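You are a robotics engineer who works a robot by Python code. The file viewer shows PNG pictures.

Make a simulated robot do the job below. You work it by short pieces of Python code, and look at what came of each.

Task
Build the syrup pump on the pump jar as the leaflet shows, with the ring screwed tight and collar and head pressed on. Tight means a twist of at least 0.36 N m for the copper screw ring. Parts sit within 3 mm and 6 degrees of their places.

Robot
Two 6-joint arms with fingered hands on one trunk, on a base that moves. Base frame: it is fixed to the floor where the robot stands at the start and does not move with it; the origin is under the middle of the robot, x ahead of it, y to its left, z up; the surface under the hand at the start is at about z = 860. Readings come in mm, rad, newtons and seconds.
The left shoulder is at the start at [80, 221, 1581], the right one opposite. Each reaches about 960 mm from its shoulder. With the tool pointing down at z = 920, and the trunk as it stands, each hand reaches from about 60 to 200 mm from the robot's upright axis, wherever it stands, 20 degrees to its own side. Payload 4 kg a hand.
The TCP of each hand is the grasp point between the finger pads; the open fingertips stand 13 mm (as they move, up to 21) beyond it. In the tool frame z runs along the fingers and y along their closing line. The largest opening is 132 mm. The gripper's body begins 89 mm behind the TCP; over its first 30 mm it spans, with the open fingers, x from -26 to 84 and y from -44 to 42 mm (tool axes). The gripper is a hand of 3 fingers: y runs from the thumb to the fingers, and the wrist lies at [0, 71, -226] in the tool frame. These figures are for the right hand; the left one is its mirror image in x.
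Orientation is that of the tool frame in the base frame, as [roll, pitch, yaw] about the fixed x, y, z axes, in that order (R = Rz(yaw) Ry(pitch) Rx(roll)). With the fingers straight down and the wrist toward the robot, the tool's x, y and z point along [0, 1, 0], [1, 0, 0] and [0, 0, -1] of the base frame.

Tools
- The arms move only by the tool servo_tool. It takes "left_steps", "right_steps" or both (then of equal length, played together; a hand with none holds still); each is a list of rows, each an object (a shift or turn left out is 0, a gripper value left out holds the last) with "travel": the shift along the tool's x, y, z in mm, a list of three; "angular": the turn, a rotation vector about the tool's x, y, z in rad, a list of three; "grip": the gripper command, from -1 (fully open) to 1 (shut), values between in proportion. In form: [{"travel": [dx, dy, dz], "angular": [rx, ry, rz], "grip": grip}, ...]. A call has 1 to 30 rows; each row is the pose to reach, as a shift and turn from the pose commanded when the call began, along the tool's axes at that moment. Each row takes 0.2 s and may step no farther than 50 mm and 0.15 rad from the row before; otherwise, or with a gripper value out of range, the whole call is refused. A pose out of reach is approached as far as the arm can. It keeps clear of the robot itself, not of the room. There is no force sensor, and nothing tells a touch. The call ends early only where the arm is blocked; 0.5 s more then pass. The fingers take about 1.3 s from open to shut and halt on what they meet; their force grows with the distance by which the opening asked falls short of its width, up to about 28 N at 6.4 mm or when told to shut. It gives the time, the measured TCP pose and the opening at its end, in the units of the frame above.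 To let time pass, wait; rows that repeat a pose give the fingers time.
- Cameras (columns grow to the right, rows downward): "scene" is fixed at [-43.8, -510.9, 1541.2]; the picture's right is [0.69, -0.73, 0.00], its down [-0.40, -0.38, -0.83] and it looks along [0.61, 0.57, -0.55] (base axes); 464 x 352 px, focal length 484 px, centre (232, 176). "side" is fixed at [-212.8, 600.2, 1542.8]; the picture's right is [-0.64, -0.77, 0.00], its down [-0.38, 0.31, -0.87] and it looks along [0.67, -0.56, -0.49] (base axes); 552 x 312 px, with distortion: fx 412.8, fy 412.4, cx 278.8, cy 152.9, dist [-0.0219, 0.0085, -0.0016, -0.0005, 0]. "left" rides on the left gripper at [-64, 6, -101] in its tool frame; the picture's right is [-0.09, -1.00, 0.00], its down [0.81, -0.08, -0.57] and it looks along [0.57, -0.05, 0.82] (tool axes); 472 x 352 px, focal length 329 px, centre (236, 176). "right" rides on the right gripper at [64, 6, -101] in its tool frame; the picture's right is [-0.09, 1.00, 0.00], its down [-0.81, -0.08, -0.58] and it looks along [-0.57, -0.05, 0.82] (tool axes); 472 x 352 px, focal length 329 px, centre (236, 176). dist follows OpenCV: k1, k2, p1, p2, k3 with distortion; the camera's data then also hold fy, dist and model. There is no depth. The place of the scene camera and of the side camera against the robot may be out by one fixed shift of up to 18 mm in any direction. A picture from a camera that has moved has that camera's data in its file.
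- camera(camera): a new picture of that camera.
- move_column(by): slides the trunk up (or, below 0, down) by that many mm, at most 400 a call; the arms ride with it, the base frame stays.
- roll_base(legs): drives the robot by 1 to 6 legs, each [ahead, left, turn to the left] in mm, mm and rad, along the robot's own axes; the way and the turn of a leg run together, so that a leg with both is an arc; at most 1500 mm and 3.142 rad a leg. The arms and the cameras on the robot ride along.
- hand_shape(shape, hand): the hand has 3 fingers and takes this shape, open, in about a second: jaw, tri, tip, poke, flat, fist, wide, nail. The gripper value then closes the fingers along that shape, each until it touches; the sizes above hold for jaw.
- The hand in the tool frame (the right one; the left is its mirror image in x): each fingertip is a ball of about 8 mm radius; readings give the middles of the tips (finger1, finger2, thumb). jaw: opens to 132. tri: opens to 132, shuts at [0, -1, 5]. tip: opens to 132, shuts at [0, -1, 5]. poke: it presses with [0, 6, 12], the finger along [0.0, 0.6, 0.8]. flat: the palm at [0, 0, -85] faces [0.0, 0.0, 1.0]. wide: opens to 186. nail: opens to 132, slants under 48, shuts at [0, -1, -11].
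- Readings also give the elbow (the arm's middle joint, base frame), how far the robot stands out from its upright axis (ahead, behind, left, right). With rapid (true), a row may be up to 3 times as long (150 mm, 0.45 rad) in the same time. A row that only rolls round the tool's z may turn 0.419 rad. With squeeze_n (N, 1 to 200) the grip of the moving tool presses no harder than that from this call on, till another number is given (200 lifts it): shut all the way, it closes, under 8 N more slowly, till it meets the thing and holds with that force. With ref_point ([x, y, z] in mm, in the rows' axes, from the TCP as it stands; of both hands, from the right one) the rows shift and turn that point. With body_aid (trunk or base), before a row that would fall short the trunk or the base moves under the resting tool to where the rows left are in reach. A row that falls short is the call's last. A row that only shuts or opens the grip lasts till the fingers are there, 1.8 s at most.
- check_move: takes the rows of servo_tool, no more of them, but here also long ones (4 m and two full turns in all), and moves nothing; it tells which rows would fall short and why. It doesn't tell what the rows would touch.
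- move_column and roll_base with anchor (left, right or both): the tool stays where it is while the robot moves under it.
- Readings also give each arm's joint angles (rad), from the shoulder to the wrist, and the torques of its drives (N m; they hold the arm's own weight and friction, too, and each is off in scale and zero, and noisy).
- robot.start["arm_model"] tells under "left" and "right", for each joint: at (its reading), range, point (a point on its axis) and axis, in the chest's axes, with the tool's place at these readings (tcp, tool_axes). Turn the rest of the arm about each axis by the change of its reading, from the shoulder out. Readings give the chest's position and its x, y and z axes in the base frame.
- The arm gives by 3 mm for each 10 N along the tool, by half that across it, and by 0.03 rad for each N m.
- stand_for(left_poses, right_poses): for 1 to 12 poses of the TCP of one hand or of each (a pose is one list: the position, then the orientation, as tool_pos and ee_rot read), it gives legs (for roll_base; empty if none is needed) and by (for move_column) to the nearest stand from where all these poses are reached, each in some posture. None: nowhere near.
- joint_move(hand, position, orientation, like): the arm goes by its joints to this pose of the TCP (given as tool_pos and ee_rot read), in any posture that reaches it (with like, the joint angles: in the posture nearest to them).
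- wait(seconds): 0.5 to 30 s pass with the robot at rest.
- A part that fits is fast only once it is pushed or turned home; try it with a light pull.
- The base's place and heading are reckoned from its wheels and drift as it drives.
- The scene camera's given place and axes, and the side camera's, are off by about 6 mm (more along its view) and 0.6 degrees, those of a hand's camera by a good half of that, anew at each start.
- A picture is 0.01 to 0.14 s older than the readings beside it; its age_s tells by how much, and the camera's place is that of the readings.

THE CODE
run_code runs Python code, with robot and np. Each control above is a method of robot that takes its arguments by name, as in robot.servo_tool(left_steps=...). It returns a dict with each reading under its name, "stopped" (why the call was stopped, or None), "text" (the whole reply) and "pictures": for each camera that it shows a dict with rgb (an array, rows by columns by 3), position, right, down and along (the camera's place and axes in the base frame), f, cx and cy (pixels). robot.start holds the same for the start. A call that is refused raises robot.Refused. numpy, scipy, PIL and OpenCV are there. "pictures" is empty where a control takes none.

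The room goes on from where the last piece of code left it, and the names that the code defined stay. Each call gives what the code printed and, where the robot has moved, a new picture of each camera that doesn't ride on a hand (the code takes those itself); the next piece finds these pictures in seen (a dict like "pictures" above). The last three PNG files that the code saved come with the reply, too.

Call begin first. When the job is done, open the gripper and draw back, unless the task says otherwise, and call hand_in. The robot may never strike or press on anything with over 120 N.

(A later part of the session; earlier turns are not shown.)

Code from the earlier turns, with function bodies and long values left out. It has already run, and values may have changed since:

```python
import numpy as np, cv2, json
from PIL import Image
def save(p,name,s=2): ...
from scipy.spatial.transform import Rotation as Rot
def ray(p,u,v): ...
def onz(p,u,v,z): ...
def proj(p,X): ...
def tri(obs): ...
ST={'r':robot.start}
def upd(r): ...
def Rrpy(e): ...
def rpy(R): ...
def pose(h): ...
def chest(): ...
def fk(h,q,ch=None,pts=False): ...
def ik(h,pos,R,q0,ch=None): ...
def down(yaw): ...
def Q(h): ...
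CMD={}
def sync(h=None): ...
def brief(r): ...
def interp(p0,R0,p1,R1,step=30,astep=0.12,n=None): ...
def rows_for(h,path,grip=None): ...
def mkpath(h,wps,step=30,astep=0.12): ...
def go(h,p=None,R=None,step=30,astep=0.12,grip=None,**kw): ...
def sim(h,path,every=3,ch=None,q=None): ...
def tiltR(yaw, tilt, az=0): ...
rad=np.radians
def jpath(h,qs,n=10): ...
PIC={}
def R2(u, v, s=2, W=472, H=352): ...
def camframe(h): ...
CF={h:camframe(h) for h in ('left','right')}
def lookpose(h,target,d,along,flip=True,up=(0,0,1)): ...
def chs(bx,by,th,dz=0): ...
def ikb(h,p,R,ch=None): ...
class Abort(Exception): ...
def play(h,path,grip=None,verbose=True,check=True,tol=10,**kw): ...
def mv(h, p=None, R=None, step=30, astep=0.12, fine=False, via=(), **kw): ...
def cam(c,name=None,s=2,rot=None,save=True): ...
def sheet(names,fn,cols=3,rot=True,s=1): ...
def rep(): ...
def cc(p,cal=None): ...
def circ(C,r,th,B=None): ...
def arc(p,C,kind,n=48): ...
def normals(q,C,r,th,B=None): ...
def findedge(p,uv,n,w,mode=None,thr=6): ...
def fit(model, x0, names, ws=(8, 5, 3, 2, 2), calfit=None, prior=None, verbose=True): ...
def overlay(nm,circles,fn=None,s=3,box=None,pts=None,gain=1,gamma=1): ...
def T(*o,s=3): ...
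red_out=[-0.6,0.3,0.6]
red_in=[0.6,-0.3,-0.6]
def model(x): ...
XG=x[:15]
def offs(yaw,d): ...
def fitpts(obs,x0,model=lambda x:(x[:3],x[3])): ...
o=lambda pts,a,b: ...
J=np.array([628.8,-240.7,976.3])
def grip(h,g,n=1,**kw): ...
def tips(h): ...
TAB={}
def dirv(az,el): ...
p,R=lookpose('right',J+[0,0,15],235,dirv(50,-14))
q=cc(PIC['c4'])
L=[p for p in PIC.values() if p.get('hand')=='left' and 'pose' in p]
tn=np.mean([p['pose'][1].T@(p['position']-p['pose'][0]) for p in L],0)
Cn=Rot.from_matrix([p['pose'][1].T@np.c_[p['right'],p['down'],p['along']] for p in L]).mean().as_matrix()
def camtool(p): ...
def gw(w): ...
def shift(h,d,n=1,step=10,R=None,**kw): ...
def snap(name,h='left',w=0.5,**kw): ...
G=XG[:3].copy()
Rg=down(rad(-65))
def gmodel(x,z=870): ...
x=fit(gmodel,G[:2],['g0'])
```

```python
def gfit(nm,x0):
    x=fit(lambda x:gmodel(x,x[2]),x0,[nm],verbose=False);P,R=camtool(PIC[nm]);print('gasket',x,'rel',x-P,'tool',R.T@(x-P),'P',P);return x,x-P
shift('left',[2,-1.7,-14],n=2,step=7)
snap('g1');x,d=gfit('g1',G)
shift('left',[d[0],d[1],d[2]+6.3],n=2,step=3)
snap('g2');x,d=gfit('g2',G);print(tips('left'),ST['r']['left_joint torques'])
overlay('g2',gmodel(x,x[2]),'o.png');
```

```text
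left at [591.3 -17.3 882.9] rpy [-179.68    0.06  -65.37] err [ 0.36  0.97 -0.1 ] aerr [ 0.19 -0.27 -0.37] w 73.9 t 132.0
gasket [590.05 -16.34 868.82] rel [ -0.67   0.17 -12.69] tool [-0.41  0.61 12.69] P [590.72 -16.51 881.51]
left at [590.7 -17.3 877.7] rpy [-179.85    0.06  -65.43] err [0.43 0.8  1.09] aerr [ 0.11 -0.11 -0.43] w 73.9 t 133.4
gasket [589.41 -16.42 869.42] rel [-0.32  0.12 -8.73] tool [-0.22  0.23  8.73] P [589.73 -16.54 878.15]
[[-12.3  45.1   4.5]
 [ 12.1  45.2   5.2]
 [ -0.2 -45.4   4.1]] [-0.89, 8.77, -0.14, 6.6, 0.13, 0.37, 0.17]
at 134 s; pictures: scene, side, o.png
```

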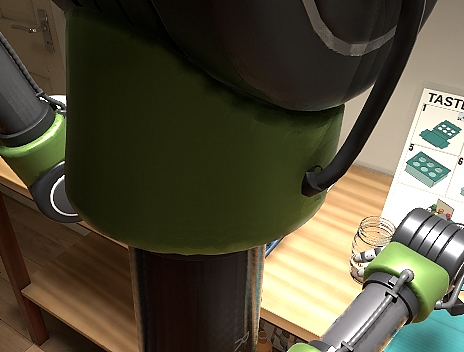

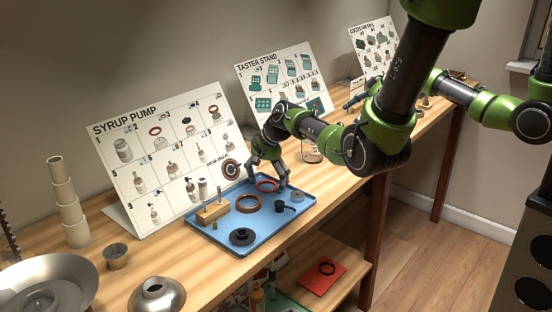

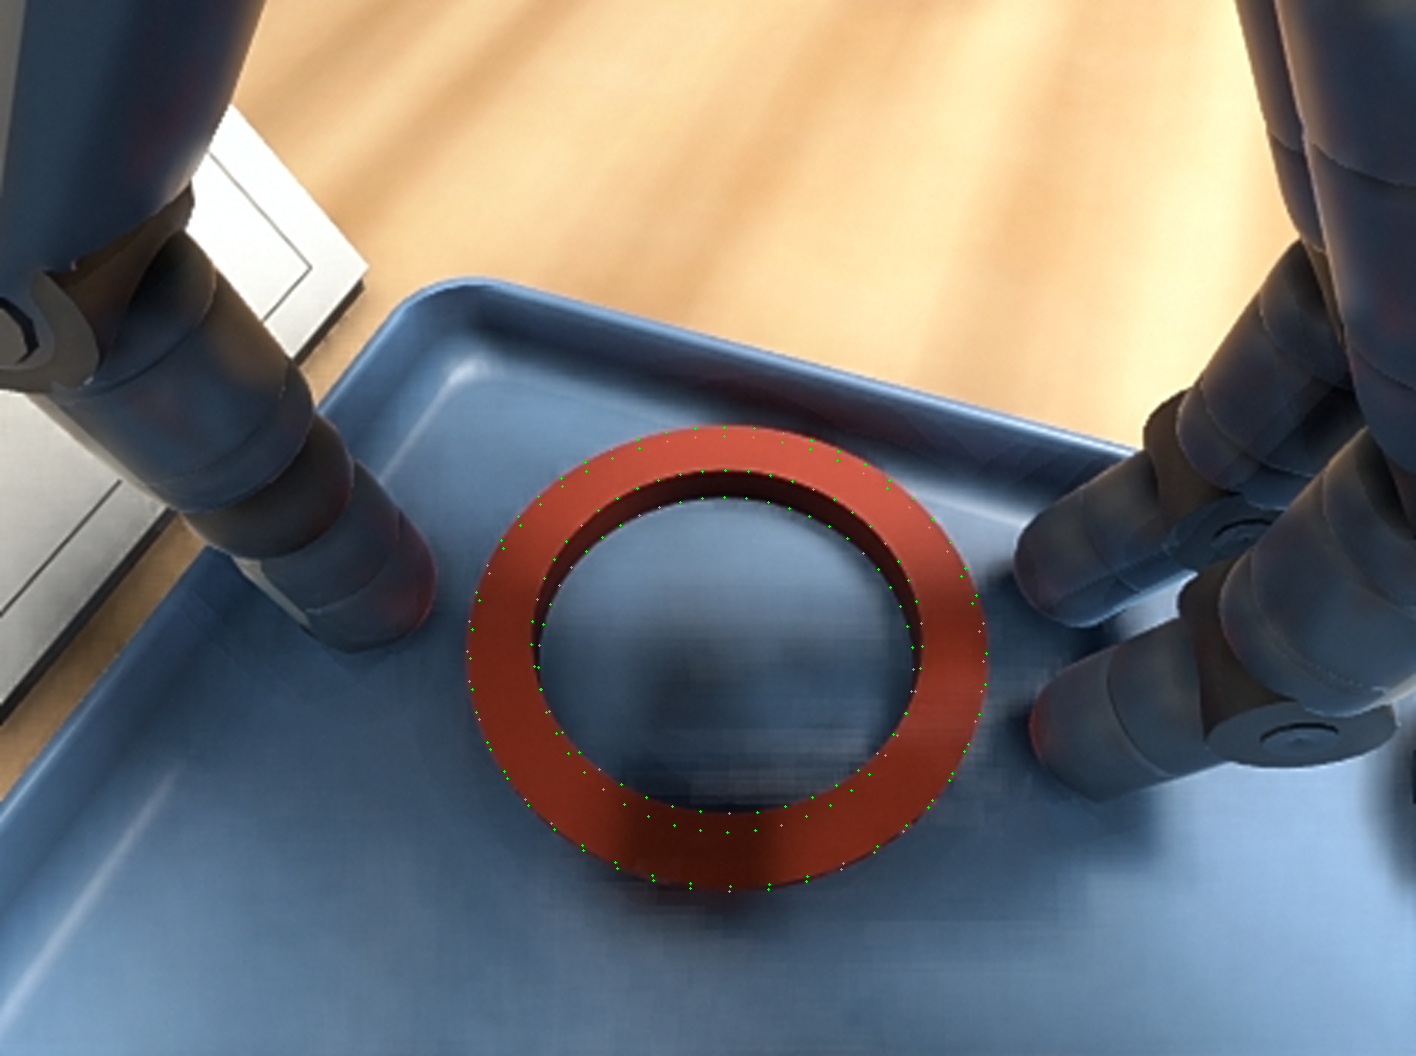

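```python
shift('left',[-0.2,0.1,1.5],n=2)
r=grip('left',1,squeeze_n=7);r=grip('left',1,3);print(r['left_gripper_width'],tips('left'))
snap('g3');x,d=gfit('g3',G)
shift('left',[0,0,16],n=2,step=4)
snap('g4');x,d=gfit('g4',x+[0,0,14]);print(tips('left'))
sheet([overlay('g3',[],s=2),overlay('g4',gmodel(x,x[2]),s=2)],'o.png',2,rot=False)
```

```text
left at [590.3 -16.1 878.2] rpy [-179.97    0.    -65.32] err [0.23 1.9  0.09] aerr [ 0.01 -0.03 -0.32] w 75.5 t 134.9
57.0 [[-11.9  38.    5.2]
 [ 11.7  39.1   5.3]
 [  0.8 -35.2   4.3]]
gasket [588.53 -17.78 870.09] rel [-1.66 -1.94 -9.32] tool [1.09 2.34 9.31] P [590.18 -15.84 879.41]
left at [588.9 -15.8 893. ] rpy [-179.62    0.    -65.37] err [-1.17  2.2  -1.11] aerr [ 0.16 -0.34 -0.37] w 28.1 t 139.0
gasket [588.96 -16.53 877.92] rel [ -1.13  -2.06 -15.31] tool [ 1.42  1.96 15.3 ] P [590.09 -14.47 893.24]
[[-12.2  13.6   4.4]
 [ 12.4  16.4   4.6]
 [ -0.6 -10.9   3.5]]
at 140 s; pictures: scene, side, o.png
```

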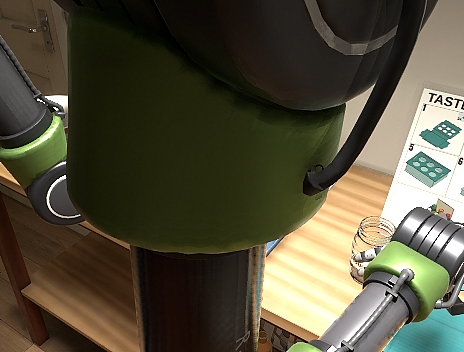

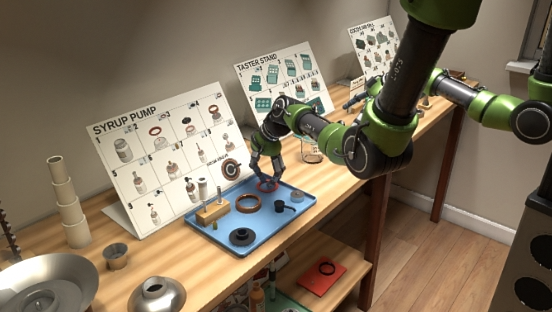

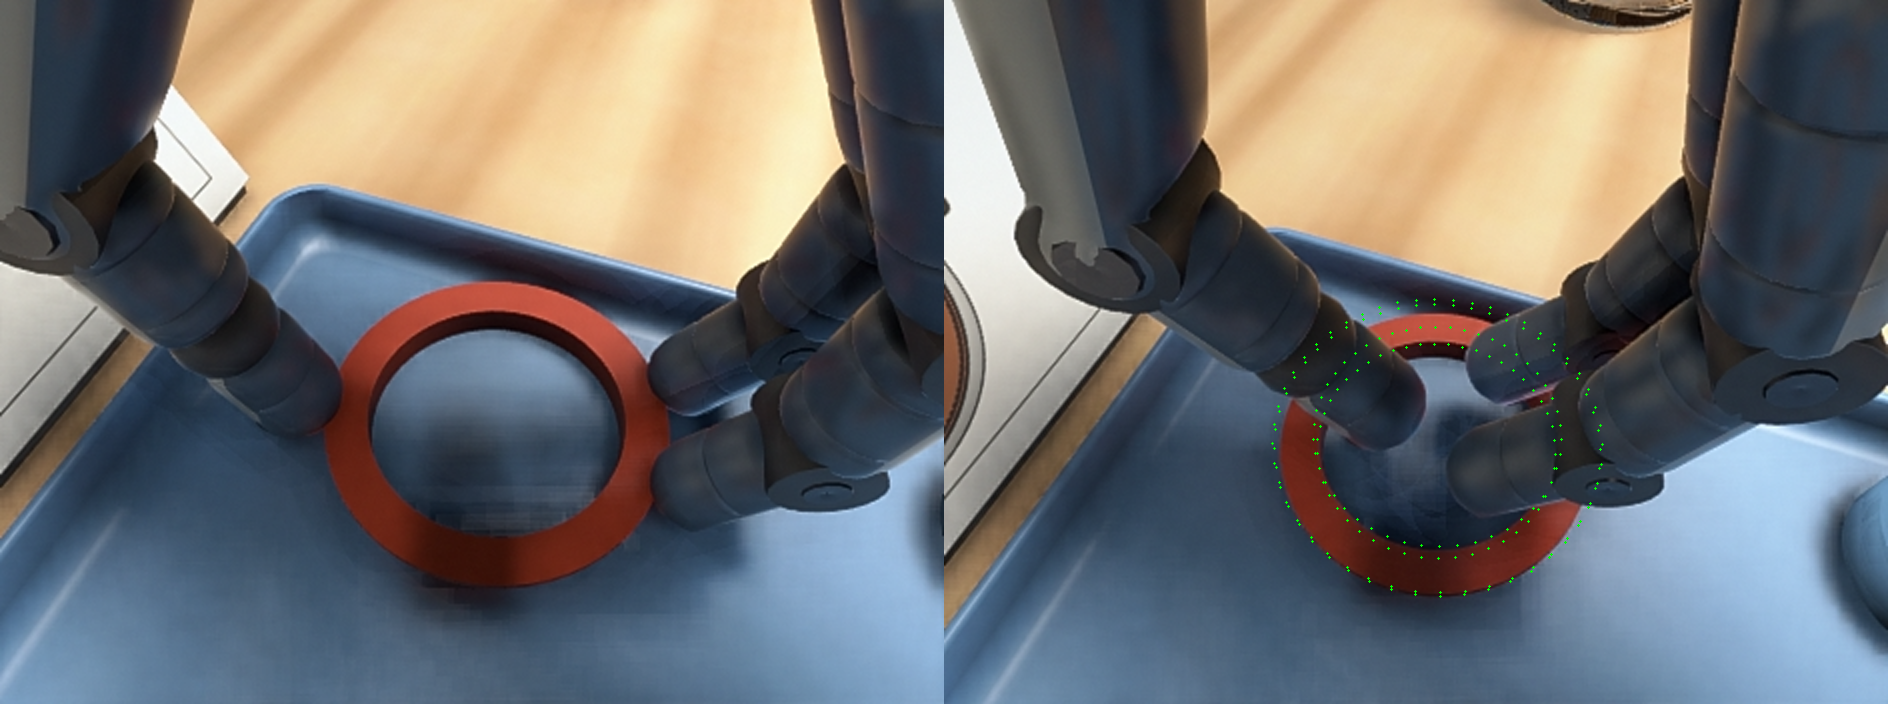

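```python
grip('left',gw(73),squeeze_n=30);grip('left',gw(73),2)
Rg2=Rg@Rot.from_rotvec([-0.022,0,0]).as_matrix()
shift('left',[0,0,-8],R=Rg2,n=2,step=5)
snap('g5');x,d=gfit('g5',G);print(tips('left'))
shift('left',[d[0],d[1],d[2]+10.5],n=3,step=3)
for k in range(4):
    snap('g6');x,d=gfit('g6',G);print(CMD['left'][0][2],tips('left').tolist(),ST['r']['left_joint torques'])
    if k<3: shift('left',[0,0,-1.5],n=3,verbose=False)
overlay('g6',gmodel(x,x[2]),'o.png');
```

```text
left at [589.8 -16.8 885.2] rpy [179.11   0.29 -65.32] err [-0.27  1.2  -0.91] aerr [ 0.41 -0.21 -0.32] w 72.9 t 142.3
gasket [590.08 -18.57 869.35] rel [  0.03  -3.48 -15.57] tool [ 3.25  1.19 15.57] P [590.05 -15.09 884.92]
[[-12.2  43.1   5.7]
 [ 10.7  43.9   6. ]
 [ -0.2 -45.4   4.3]]
left at [590.2 -19.6 880.4] rpy [179.11   0.29 -65.37] err [ 0.1   1.88 -0.64] aerr [ 0.41 -0.21 -0.38] w 72.9 t 144.0
gasket [589.3  -19.03 868.  ] rel [ -0.56   0.22 -10.7 ] tool [-0.38  0.26 10.7 ] P [589.86 -19.25 878.7 ]
881.0397422192193 [[-12.2, 43.1, 5.7], [10.7, 43.9, 6.0], [-0.2, -45.4, 4.3]] [-0.77, 12.31, 0.08, 8.47, -0.25, 0.31, 0.05]
gasket [588.89 -18.51 869.34] rel [ 0.07  0.37 -9.06] tool [-0.26 -0.34  9.06] P [588.82 -18.88 878.41]
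879.5397422192193 [[-12.2, 43.1, 5.7], [10.7, 43.9, 6.0], [0.0, -46.2, 4.7]] [-0.03, 12.26, 0.25, 8.43, -0.13, 0.31, 0.04]
gasket [589.54 -17.87 868.89] rel [-0.19  0.28 -9.03] tool [-0.29 -0.01  9.03] P [589.73 -18.15 877.92]
878.0397422192193 [[-12.2, 43.1, 5.7], [10.7, 43.9, 6.0], [0.0, -46.2, 4.7]] [-0.55, 9.95, 0.2, 7.37, -0.04, 0.17, 0.19]
gasket [589.54 -17.84 868.87] rel [-0.47  0.3  -8.76] tool [-0.43  0.24  8.77] P [590.01 -18.14 877.63]
876.5397422192193 [[-12.4, 45.5, 4.9], [12.4, 45.2, 5.3], [-0.2, -44.4, 4.0]] [-1.41, 9.56, 0.13, 6.89, 0.19, 0.05, 0.12]
at 148 s; pictures: scene, side, o.png
```

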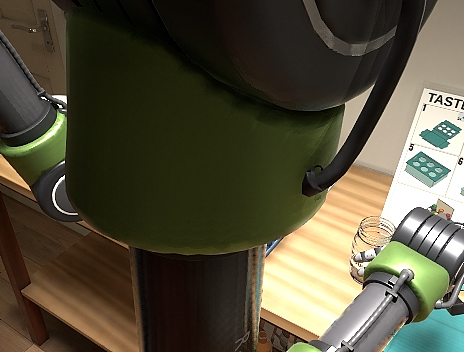

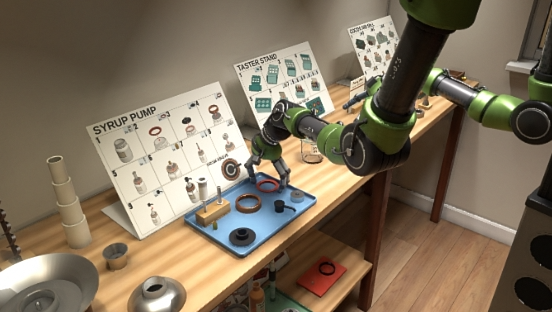

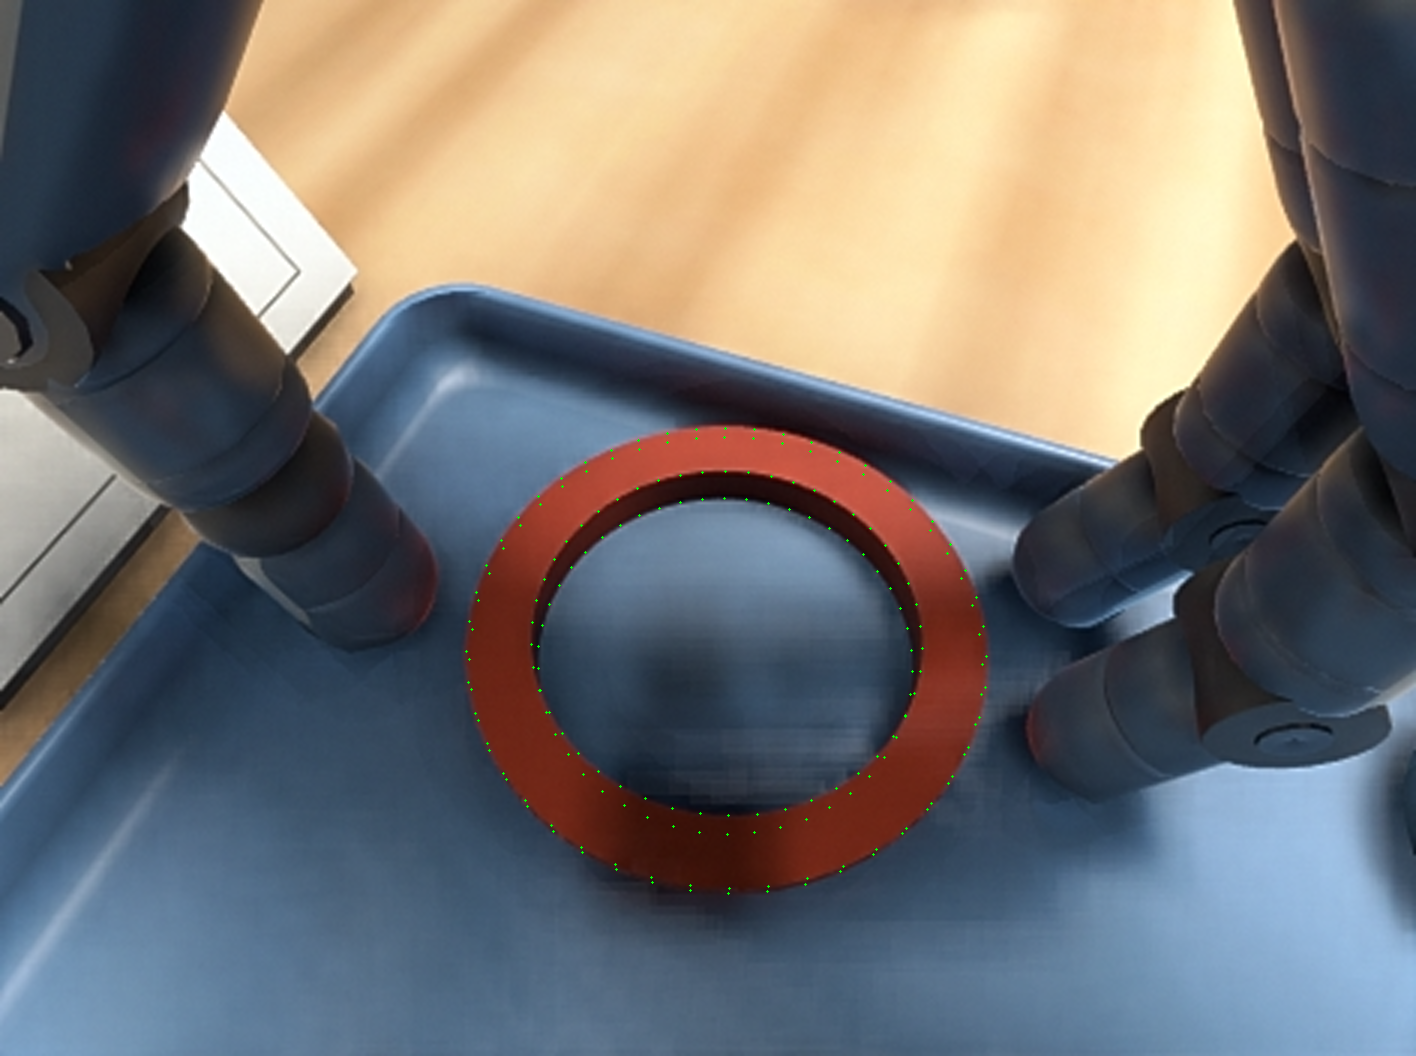

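```python
Rg3=Rg@Rot.from_rotvec([-0.013,0,0]).as_matrix()
shift('left',[-0.2,0.2,0],R=Rg3,n=3)
r=grip('left',1,squeeze_n=10);r=grip('left',1,3);print(r['left_gripper_width'],tips('left'))
snap('g3');x,d=gfit('g3',G)
for k in range(4):
    shift('left',[0,0,2],n=2,verbose=False)
    snap('g4');x,d=gfit('g4',x+[0,0,1]);print(ST['r']['left_gripper_width'],tips('left').tolist())
    if ST['r']['left_gripper_width']<52: grip('left',gw(73),squeeze_n=30);break
sheet([overlay('g3',[],s=2),overlay('g4',gmodel(x,x[2]),s=2)],'o.png',2,rot=False)
```

```text
left at [589.4 -19.  876.9] rpy [179.91   0.17 -65.26] err [-0.5   2.28  0.36] aerr [ 0.43 -0.52 -0.26] w 73.6 t 149.6
57.1 [[-10.8  35.8   4.4]
 [ 12.3  35.8   5.3]
 [  0.  -37.8   4. ]]
gasket [589.6 -17.9 868.7] rel [-0.07  0.63 -8.9 ] tool [-0.59 -0.26  8.9 ] P [589.67 -18.53 877.6 ]
gasket [589.5  -17.93 868.73] rel [-0.1   0.74 -9.02] tool [-0.7  -0.28  9.02] P [589.6  -18.67 877.75]
57.1 [[-10.8, 35.8, 4.4], [12.3, 35.8, 5.3], [0.0, -37.8, 4.0]]
gasket [588.86 -17.97 869.18] rel [  0.63   0.66 -10.91] tool [-0.28 -0.91 10.9 ] P [588.23 -18.63 880.09]
55.2 [[-11.7, 35.1, 4.9], [11.8, 35.9, 5.6], [-0.7, -37.0, 4.4]]
gasket [591.2  -16.05 868.86] rel [  2.89   1.42 -12.81] tool [-0.02 -3.31 12.79] P [588.31 -17.47 881.67]
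49.0 [[-12.0, 33.4, 5.0], [12.2, 33.5, 4.8], [-0.1, -32.2, 3.9]]
at 157 s; pictures: scene, side, o.png
```

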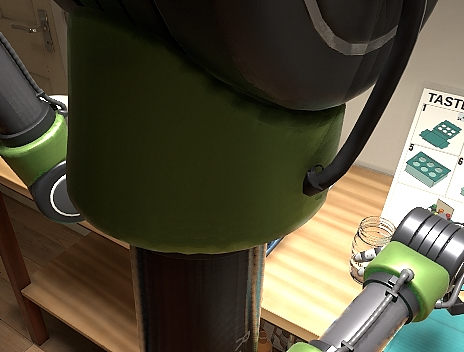

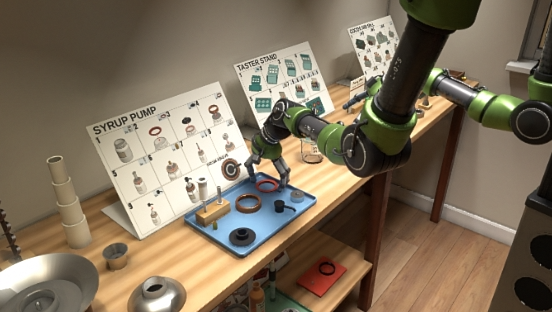

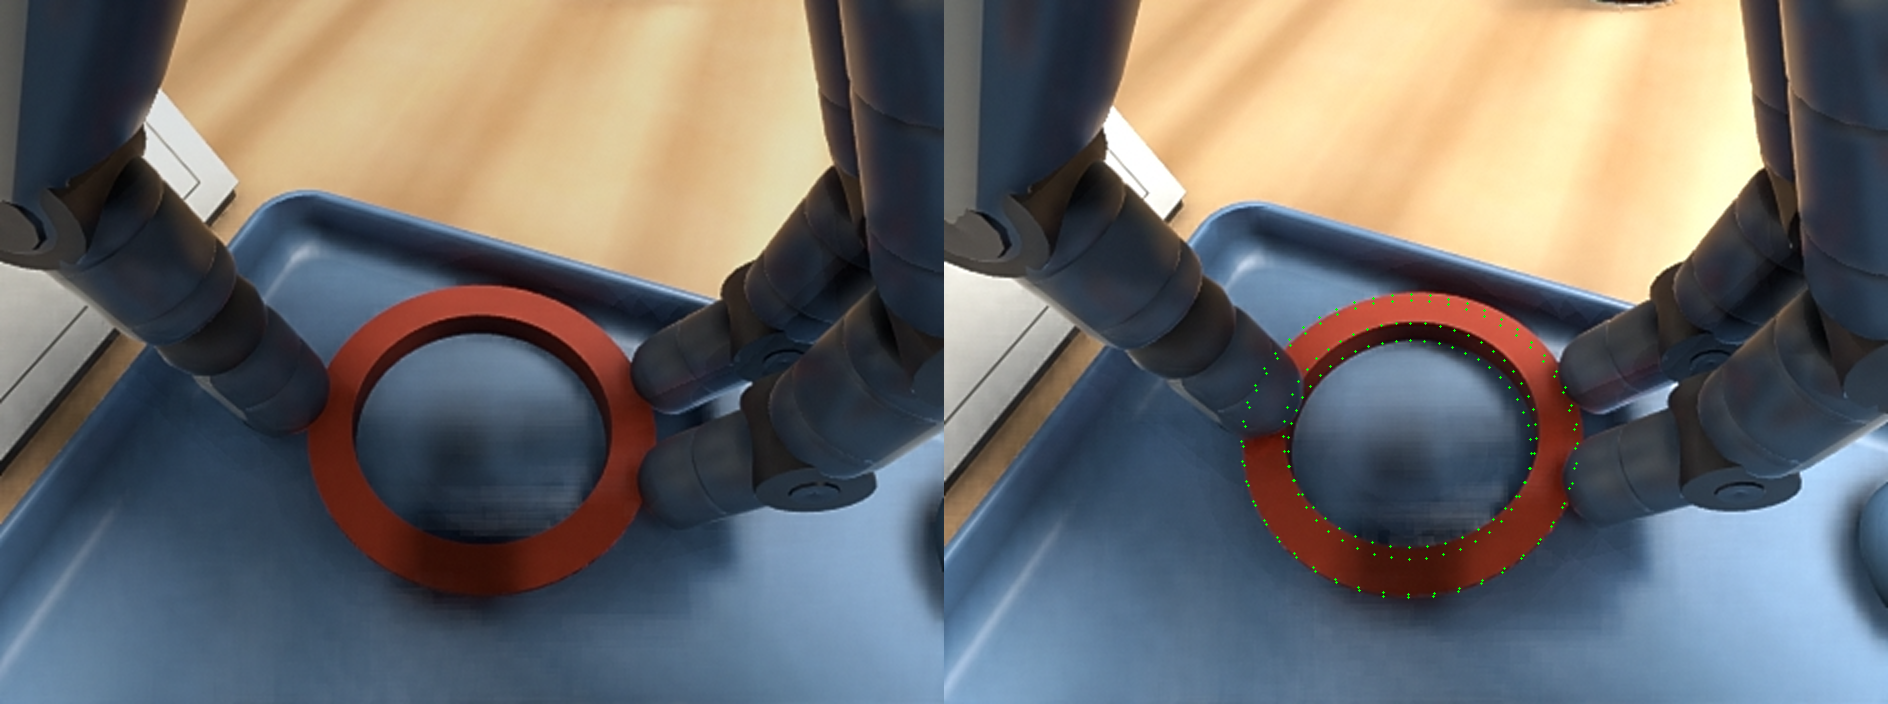

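```python
def balls(nm,T_,s=3,r=8,extra=()):
    p=PIC[nm];P,R=camtool(p);q=cc(p);cs=[]
    for t in T_:
        C=P+R@np.array(t,float);d=C-q['position'];d/=np.linalg.norm(d);a=np.cross(d,[0,0,1]);a/=np.linalg.norm(a)
        cs.append((C,r,None,None,None,np.c_[a,np.cross(d,a),d]))
    return overlay(nm,cs+list(extra),s=s,gamma=0.6)
a=balls('g6',[[-12,45,5],[12,45,5],[0,-45,4]]);Image.fromarray(a[300:950]).save('o.png')
a=balls('h_nail0.7',[[-12,17.1,-11],[12,17.1,-11],[0,-18.4,-11.9]]);b=balls('h_jaw0.7',[[-12,16.8,5.2],[12,16.8,5.2],[0,-18.2,4]])
Image.fromarray(np.vstack([a[250:800],b[300:850]])).save('o2.png')
```

```text
at 157 s; pictures: o.png, o2.png
```

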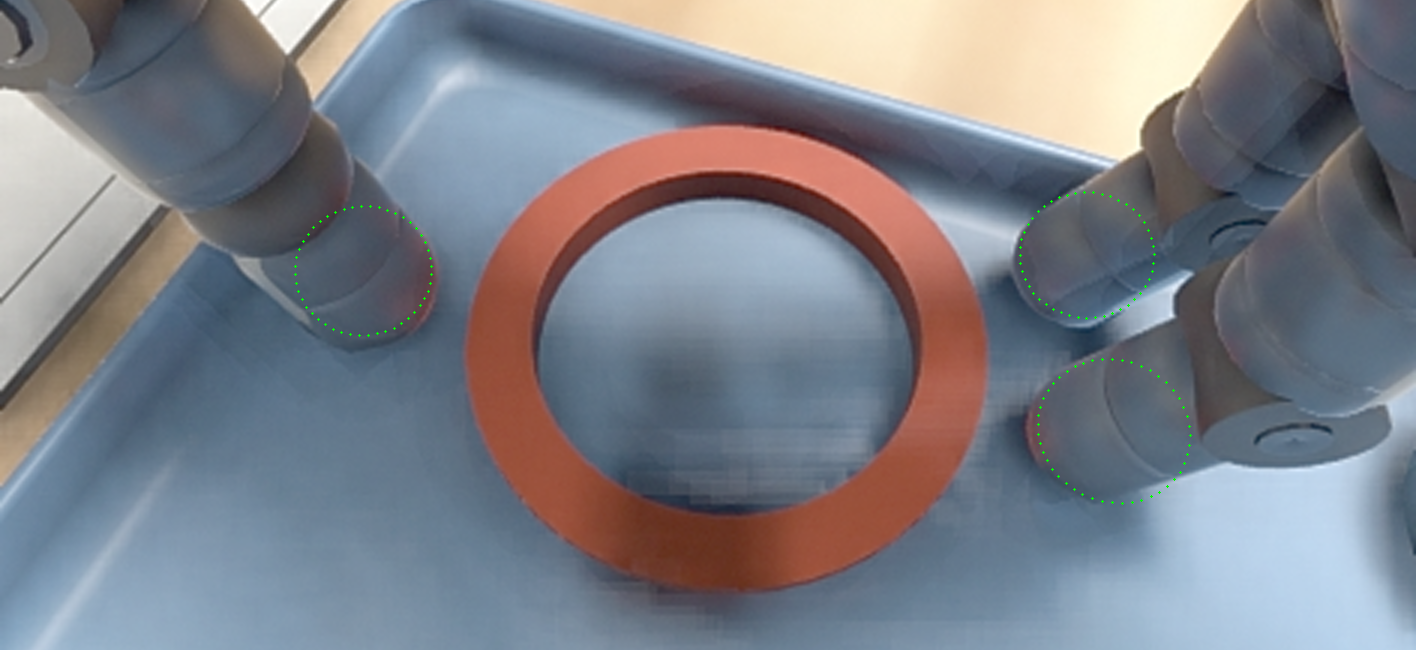

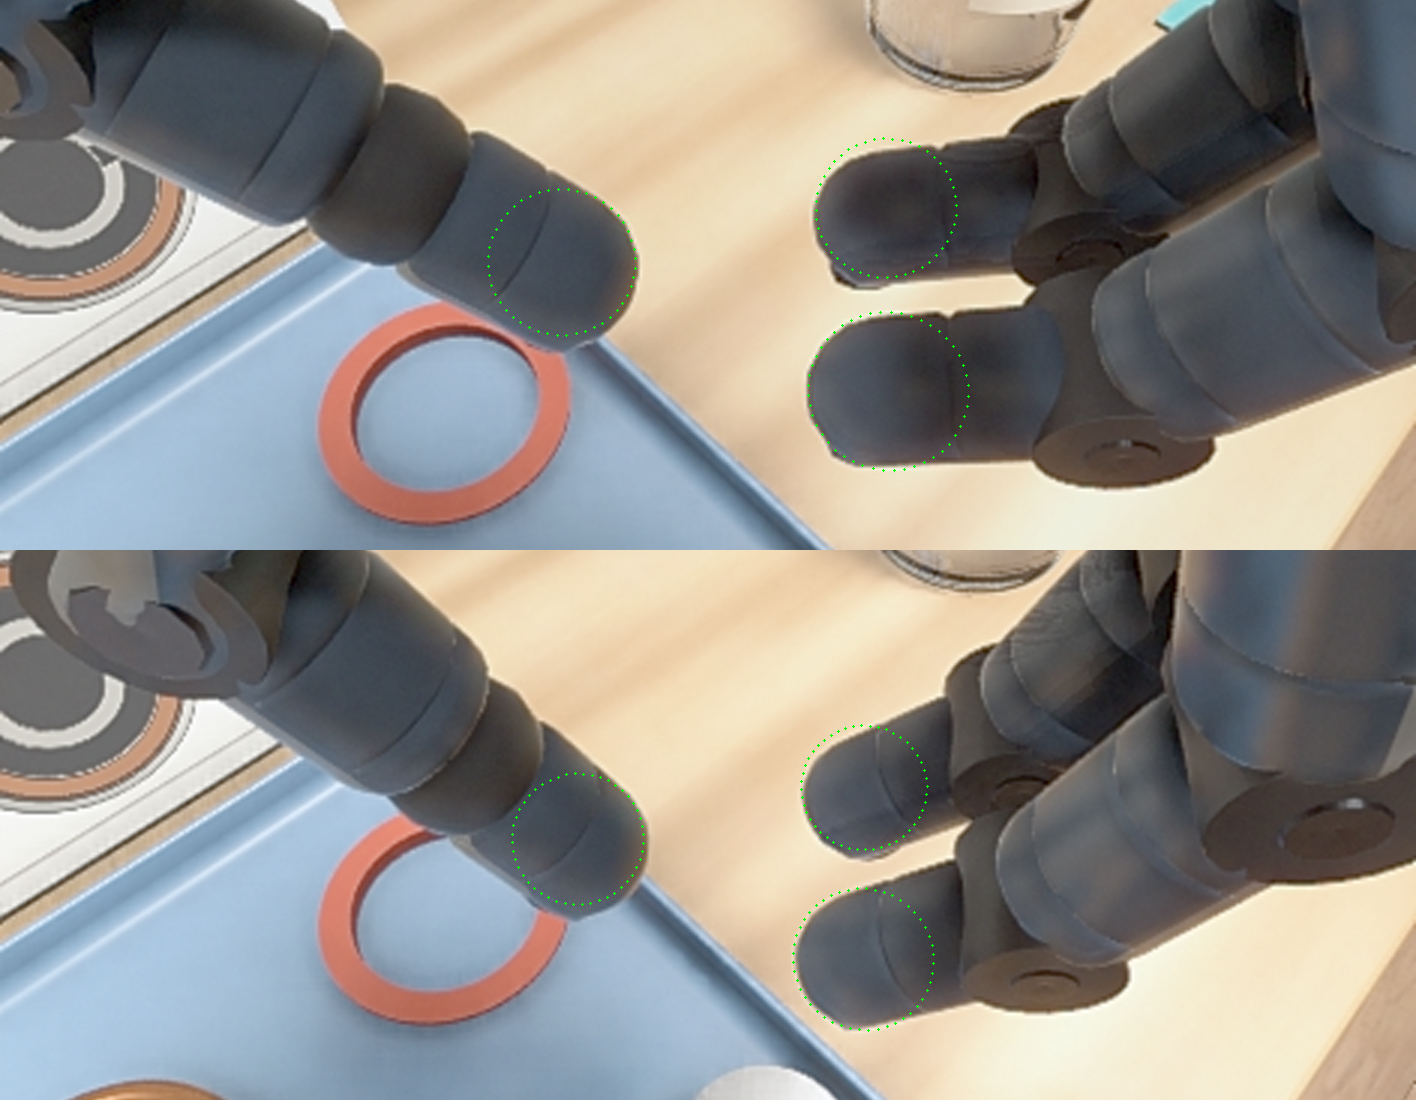

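```python
def ontool(nm,u,v,xt,s=3):
    p=PIC[nm];P,R=camtool(p);o,d=ray(cc(p),*R2(u,v,s));o=R.T@(o-P);d=R.T@d
    return o+d*(xt-o[0])/d[0]
print('nail near knuckle',ontool('h_nail0.7',1123,457+250,-21),'far knuckle',ontool('h_nail0.7',1090,258+250,3))
print('nail thumb band',ontool('h_nail0.7',385,175+250,0),ontool('h_nail0.7',230,100+250,0),ontool('h_nail0.7',20,60+250,-10))
print('nail mid link',ontool('h_nail0.7',1350,300+250,-12))
print('jaw near knuckle',ontool('h_jaw0.7',1047,975-250,-21),'far',ontool('h_jaw0.7',1020,795-250,3),'second',ontool('h_jaw0.7',1340,830-250,-22))
print('nail tip far',ontool('h_nail0.7',833,275+250,12),'thumb nail',ontool('h_nail0.7',570,350+250,0))
snap('g7');x,d=gfit('g7',G)
print(T(('t4',1050,830),('t6',1140,760)),T(('t4',690,255),('t6',800,105),('t3',712,692)))
```

```text
nail near knuckle [-21.   36.8 -18.6] far knuckle [  3.    37.69 -16.22]
nail thumb band [  0.   -34.92 -24.4 ] [  0.   -47.24 -33.53] [-10.   -54.69 -46.84]
nail mid link [-12.    51.63 -32.59]
jaw near knuckle [-21.    31.54 -13.55] far [ 3.   32.43 -8.53] second [-22.    43.07 -42.43]
nail tip far [12.   12.67  3.02] thumb nail [  0.   -19.54   6.98]
gasket [590.75 -16.43 869.01] rel [  1.71   1.15 -12.3 ] tool [-0.29 -2.14 12.28] P [589.05 -17.58 881.32]
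(array([443.04, -76.85, 875.24]), [array([-1., -0.]), array([1.2, 0.2])]) (array([651.43, -43.58, 879.03]), [array([1.5, 0.2]), array([-2.1, -0.2]), array([ 0.5, -0.1])])
at 157 s; pictures: scene, side
```

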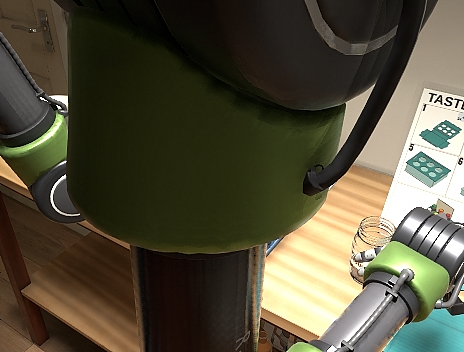

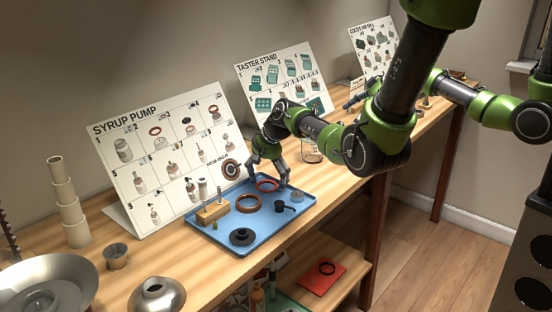

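```python
def trygrab(Rr,sq,press=2.5,lifts=(4,3,3),zc=9.0):
    global x
    shift('left',[0,0,0],R=Rr,n=2,verbose=False)
    snap('g5');x,d=gfit('g5',x)
    shift('left',[d[0],d[1],d[2]+zc-press],n=3,step=3)
    snap('g6');x,d=gfit('g6',x)
    r=grip('left',1,squeeze_n=sq);r=grip('left',1,5);print(r['left_gripper_width'],tips('left').tolist())
    snap('g3');x,d=gfit('g3',x)
    for l in lifts:
        shift('left',[0,0,l],n=1,verbose=False)
        snap('g4',w=0);x,d=gfit('g4',x+[0,0,l/2]);print(ST['r']['left_gripper_width'],tips('left').tolist())
        if ST['r']['left_gripper_width']<54: grip('left',gw(73),squeeze_n=30);break
    sheet([overlay('g3',[],s=2),overlay('g4',gmodel(x,x[2]),s=2)],'o.png',2,rot=False)
trygrab(Rg@Rot.from_rotvec([-0.022,0,0]).as_matrix(),2.5,press=1.0)
```

```text
gasket [590.66 -17.37 868.53] rel [  1.67   2.15 -11.61] tool [-1.24 -2.62 11.57] P [588.99 -19.52 880.14]
left at [592.  -18.3 878.9] rpy [179.16   0.17 -65.26] err [ 0.43  0.83 -0.03] aerr [ 0.33 -0.31 -0.26] w 72.7 t 159.2
gasket [590.63 -17.11 868.95] rel [-0.2   0.08 -8.59] tool [-0.15  0.01  8.59] P [590.83 -17.19 877.54]
58.5 [[-12.1, 35.2, 4.9], [12.4, 35.2, 4.9], [-0.2, -38.6, 4.1]]
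gasket [591.61 -16.7  868.84] rel [ 0.55  0.19 -9.09] tool [ 0.07 -0.71  9.08] P [591.06 -16.9  877.93]
gasket [590.41 -16.93 872.16] rel [ 0.21  0.2  -9.45] tool [-0.09 -0.43  9.45] P [590.21 -17.13 881.61]
57.6 [[-12.1, 35.2, 4.9], [12.4, 35.2, 4.9], [-0.2, -38.6, 4.1]]
gasket [589.82 -16.17 868.38] rel [  0.32  -0.18 -15.24] tool [ 0.36 -0.51 15.23] P [589.5  -15.99 883.63]
47.3 [[-12.0, 31.1, 4.9], [11.8, 32.1, 4.7], [0.6, -33.1, 4.1]]
at 165 s; pictures: scene, side, o.png
```

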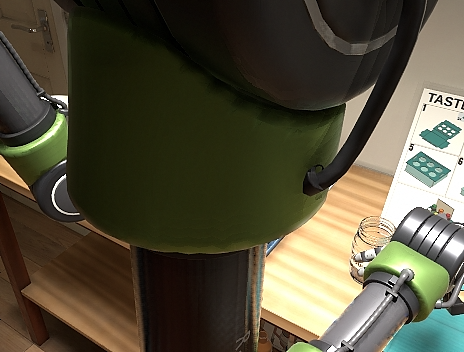

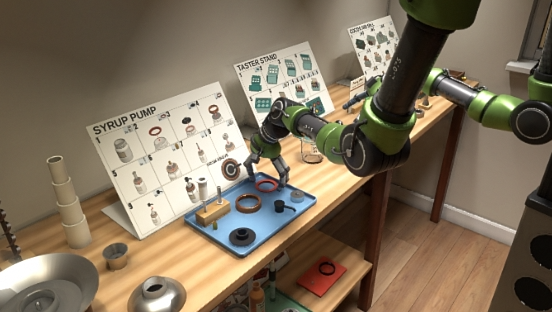

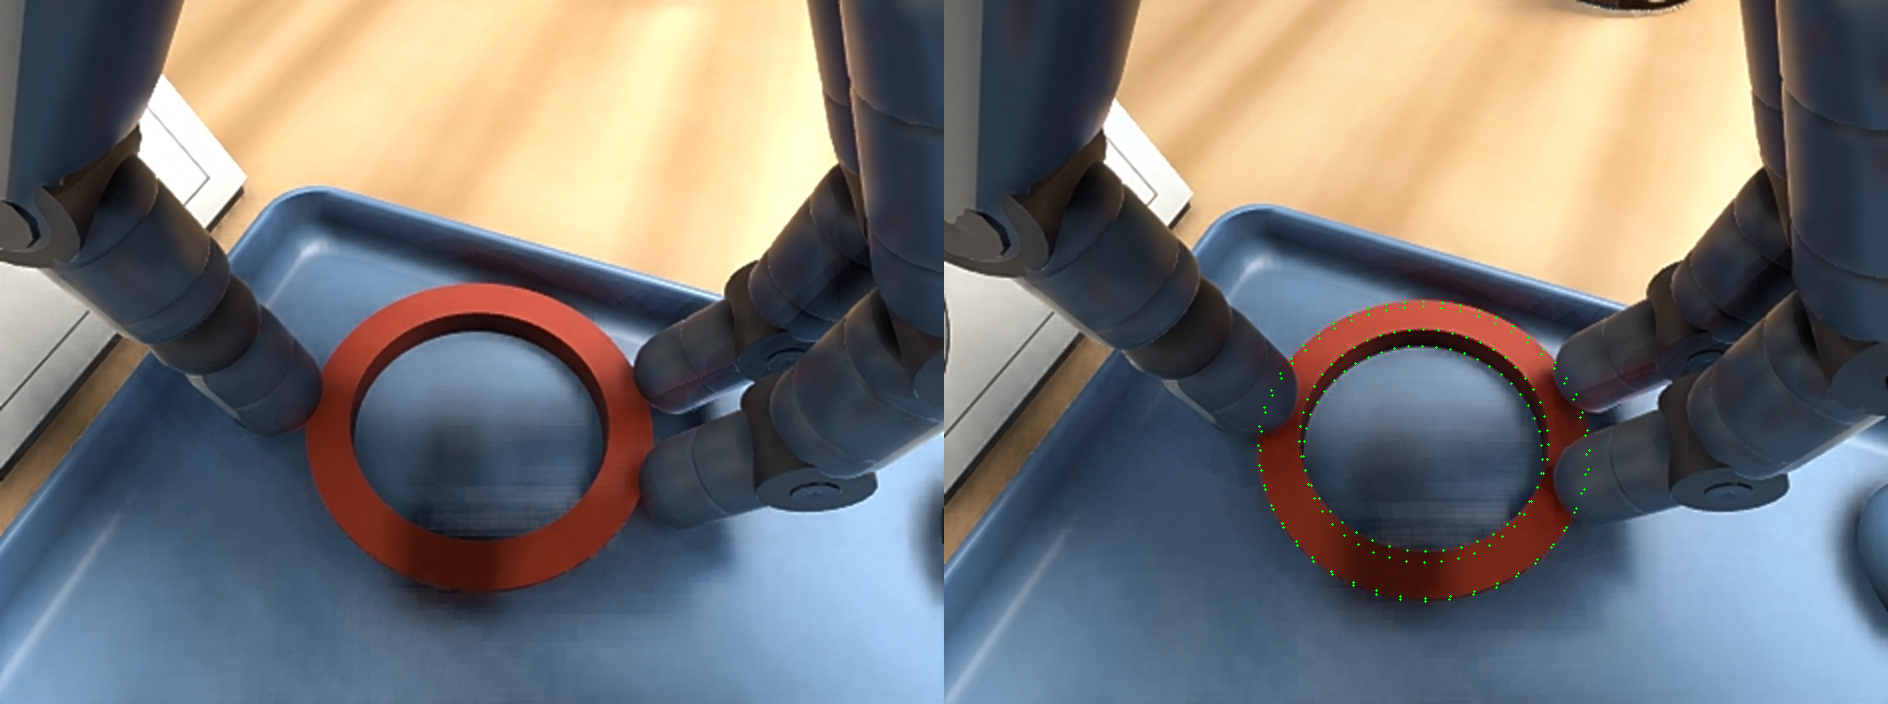

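```python
shift('left',[0,0,35],step=12)
r=upd(robot.hand_shape(shape='nail',hand='left'));grip('left',gw(21),squeeze_n=30);grip('left',gw(21),2);print(ST['r']['left_gripper_width'],tips('left').tolist())
G=np.array([590,-16.5,869.3])
Rn=down(rad(-80))
tgt=G+Rn[:,1]*27.5
mv('left',tgt+[0,0,35],Rn);mv('left',tgt+[0,0,8],Rn,step=10)
snap('g5');x,d=gfit('g5',G)
overlay('g5',gmodel(x,x[2]),'o.png');
```

```text
left at [591.  -18.4 920.3] rpy [178.99   0.06 -65.37] err [-0.57  0.73 -0.63] aerr [ 0.16 -0.21 -0.37] w 73.7 t 165.9
20.9 [[-12.1, 17.8, -10.5], [12.1, 17.6, -11.7], [0.2, -18.8, -11.4]]
left at [562.7 -21.2 904.1] rpy [179.85   0.46 -79.76] err [-0.22  0.08 -0.2 ] aerr [0.43 0.23 0.24] w 20.9 t 171.1
left at [564.7 -19.9 877. ] rpy [-179.85    0.    -79.87] err [ 1.78  1.38 -0.3 ] aerr [ 0.03 -0.15  0.13] w 20.9 t 172.2
gasket [592.62 -16.78 869.09] rel [28.65  2.9  -7.94] tool [  2.24 -28.68   8.04] P [563.97 -19.68 877.03]
at 173 s; pictures: scene, side, o.png
```

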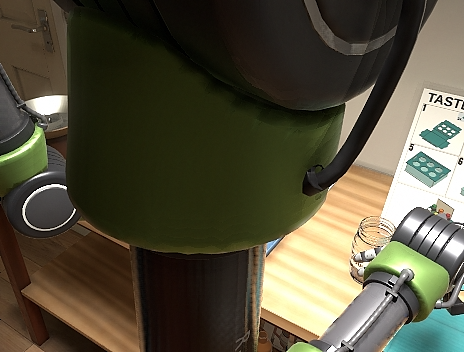

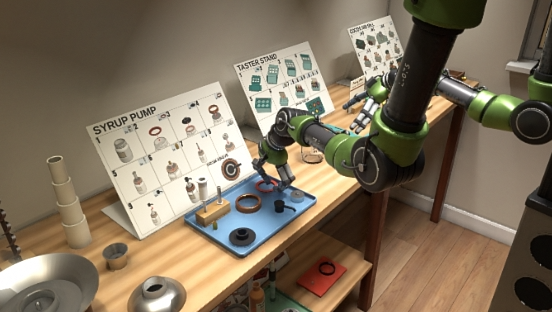

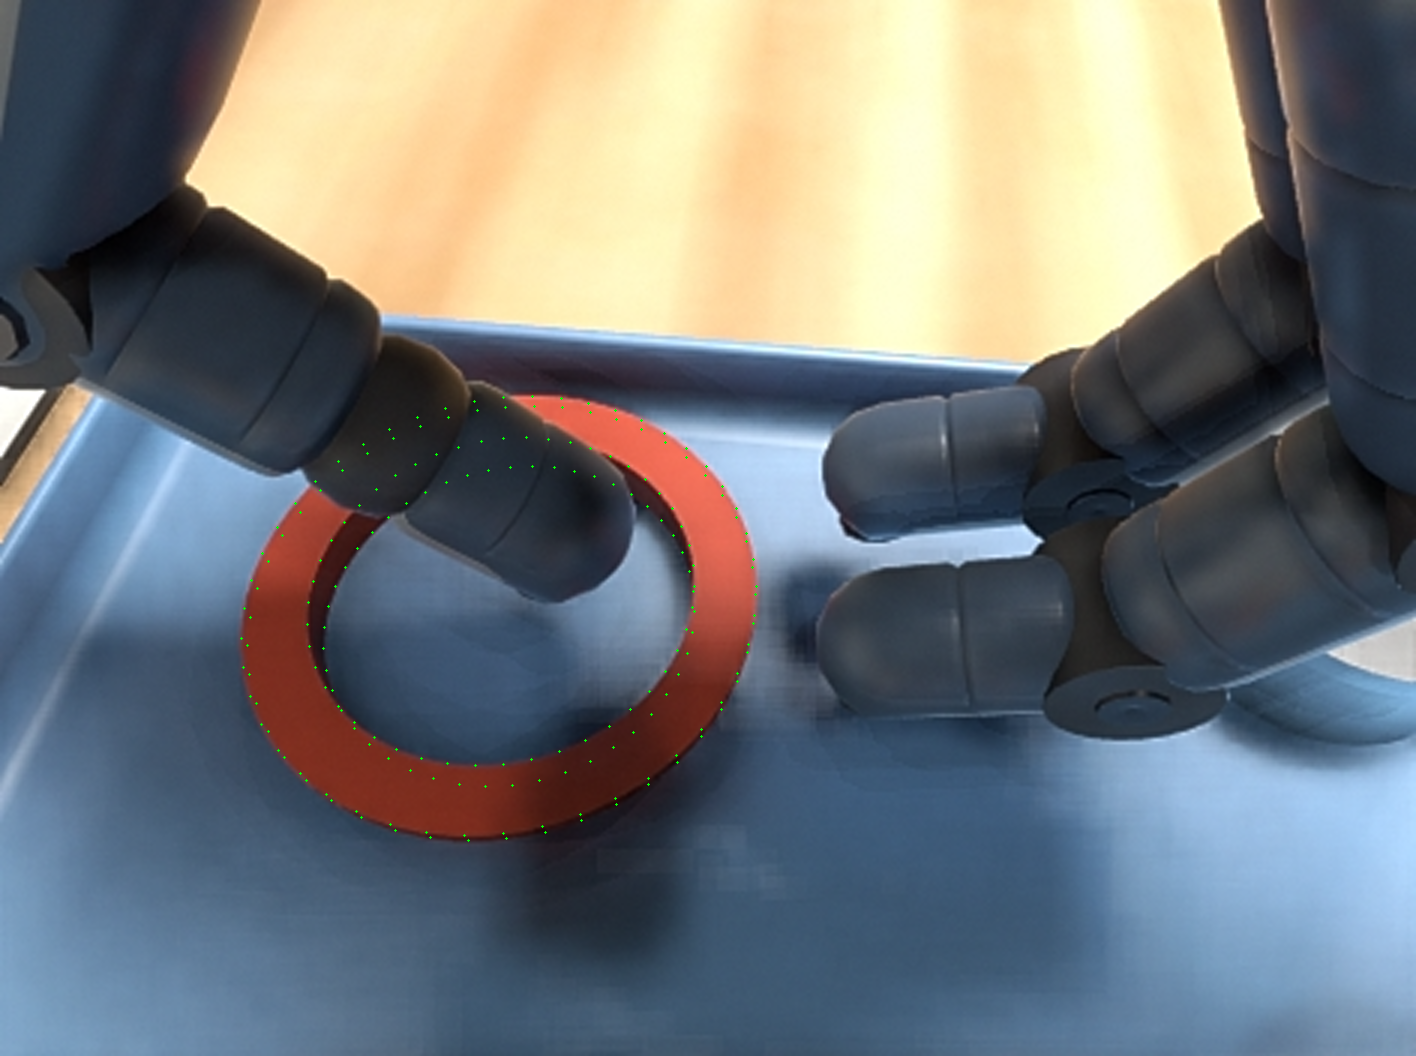

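```python
R_=CMD['left'][1]
shift('left',R_@np.array([2.2,-0.8,12]),n=2,step=4)
for k in range(6):
    snap('g6');x,d=gfit('g6',x);print(round(CMD['left'][0][2],1),tips('left').tolist(),ST['r']['left_joint torques'])
    if k>0 and d[2]-dl<0.5: break
    dl=d[2]
    shift('left',[0,0,-1.6],n=3,verbose=False)
overlay('g6',gmodel(x,x[2]),'o.png');
```

```text
left at [563.8 -21.9 863.8] rpy [-179.85    0.    -79.87] err [-0.29  1.4  -1.5 ] aerr [ 0.03 -0.15  0.13] w 20.9 t 173.9
gasket [591.69 -16.6  868.85] rel [28.18  5.41  4.74] tool [ -0.35 -28.7   -4.7 ] P [563.51 -22.02 864.11]
865.3 [[-12.1, 17.8, -10.5], [12.1, 17.6, -11.7], [0.2, -18.8, -11.4]] [-0.43, 10.28, 0.75, 8.4, -0.16, 0.44, 0.03]
gasket [592.21 -15.93 869.22] rel [27.95  5.37  5.97] tool [ -0.37 -28.47  -5.93] P [564.26 -21.3  863.25]
863.7 [[-12.1, 17.8, -10.5], [12.1, 17.6, -11.7], [0.2, -18.8, -11.4]] [-0.47, 10.03, 0.85, 8.57, -0.08, 0.33, 0.09]
gasket [591.22 -15.6  870.32] rel [28.36  5.53  6.96] tool [ -0.39 -28.91  -6.86] P [562.86 -21.13 863.36]
862.1 [[-12.1, 17.8, -10.5], [12.1, 17.6, -11.7], [0.2, -18.8, -11.4]] [-0.36, 8.79, 0.32, 8.01, -0.03, 0.17, 0.08]
gasket [592.16 -17.37 869.39] rel [27.94  5.39  6.99] tool [ -0.46 -28.5   -6.8 ] P [564.22 -22.76 862.4 ]
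860.5 [[-12.1, 17.8, -10.5], [12.1, 17.6, -11.7], [-0.4, -18.7, -11.8]] [-0.74, 8.51, 0.57, 6.65, 0.05, 0.41, 0.11]
at 179 s; pictures: scene, side, o.png
```

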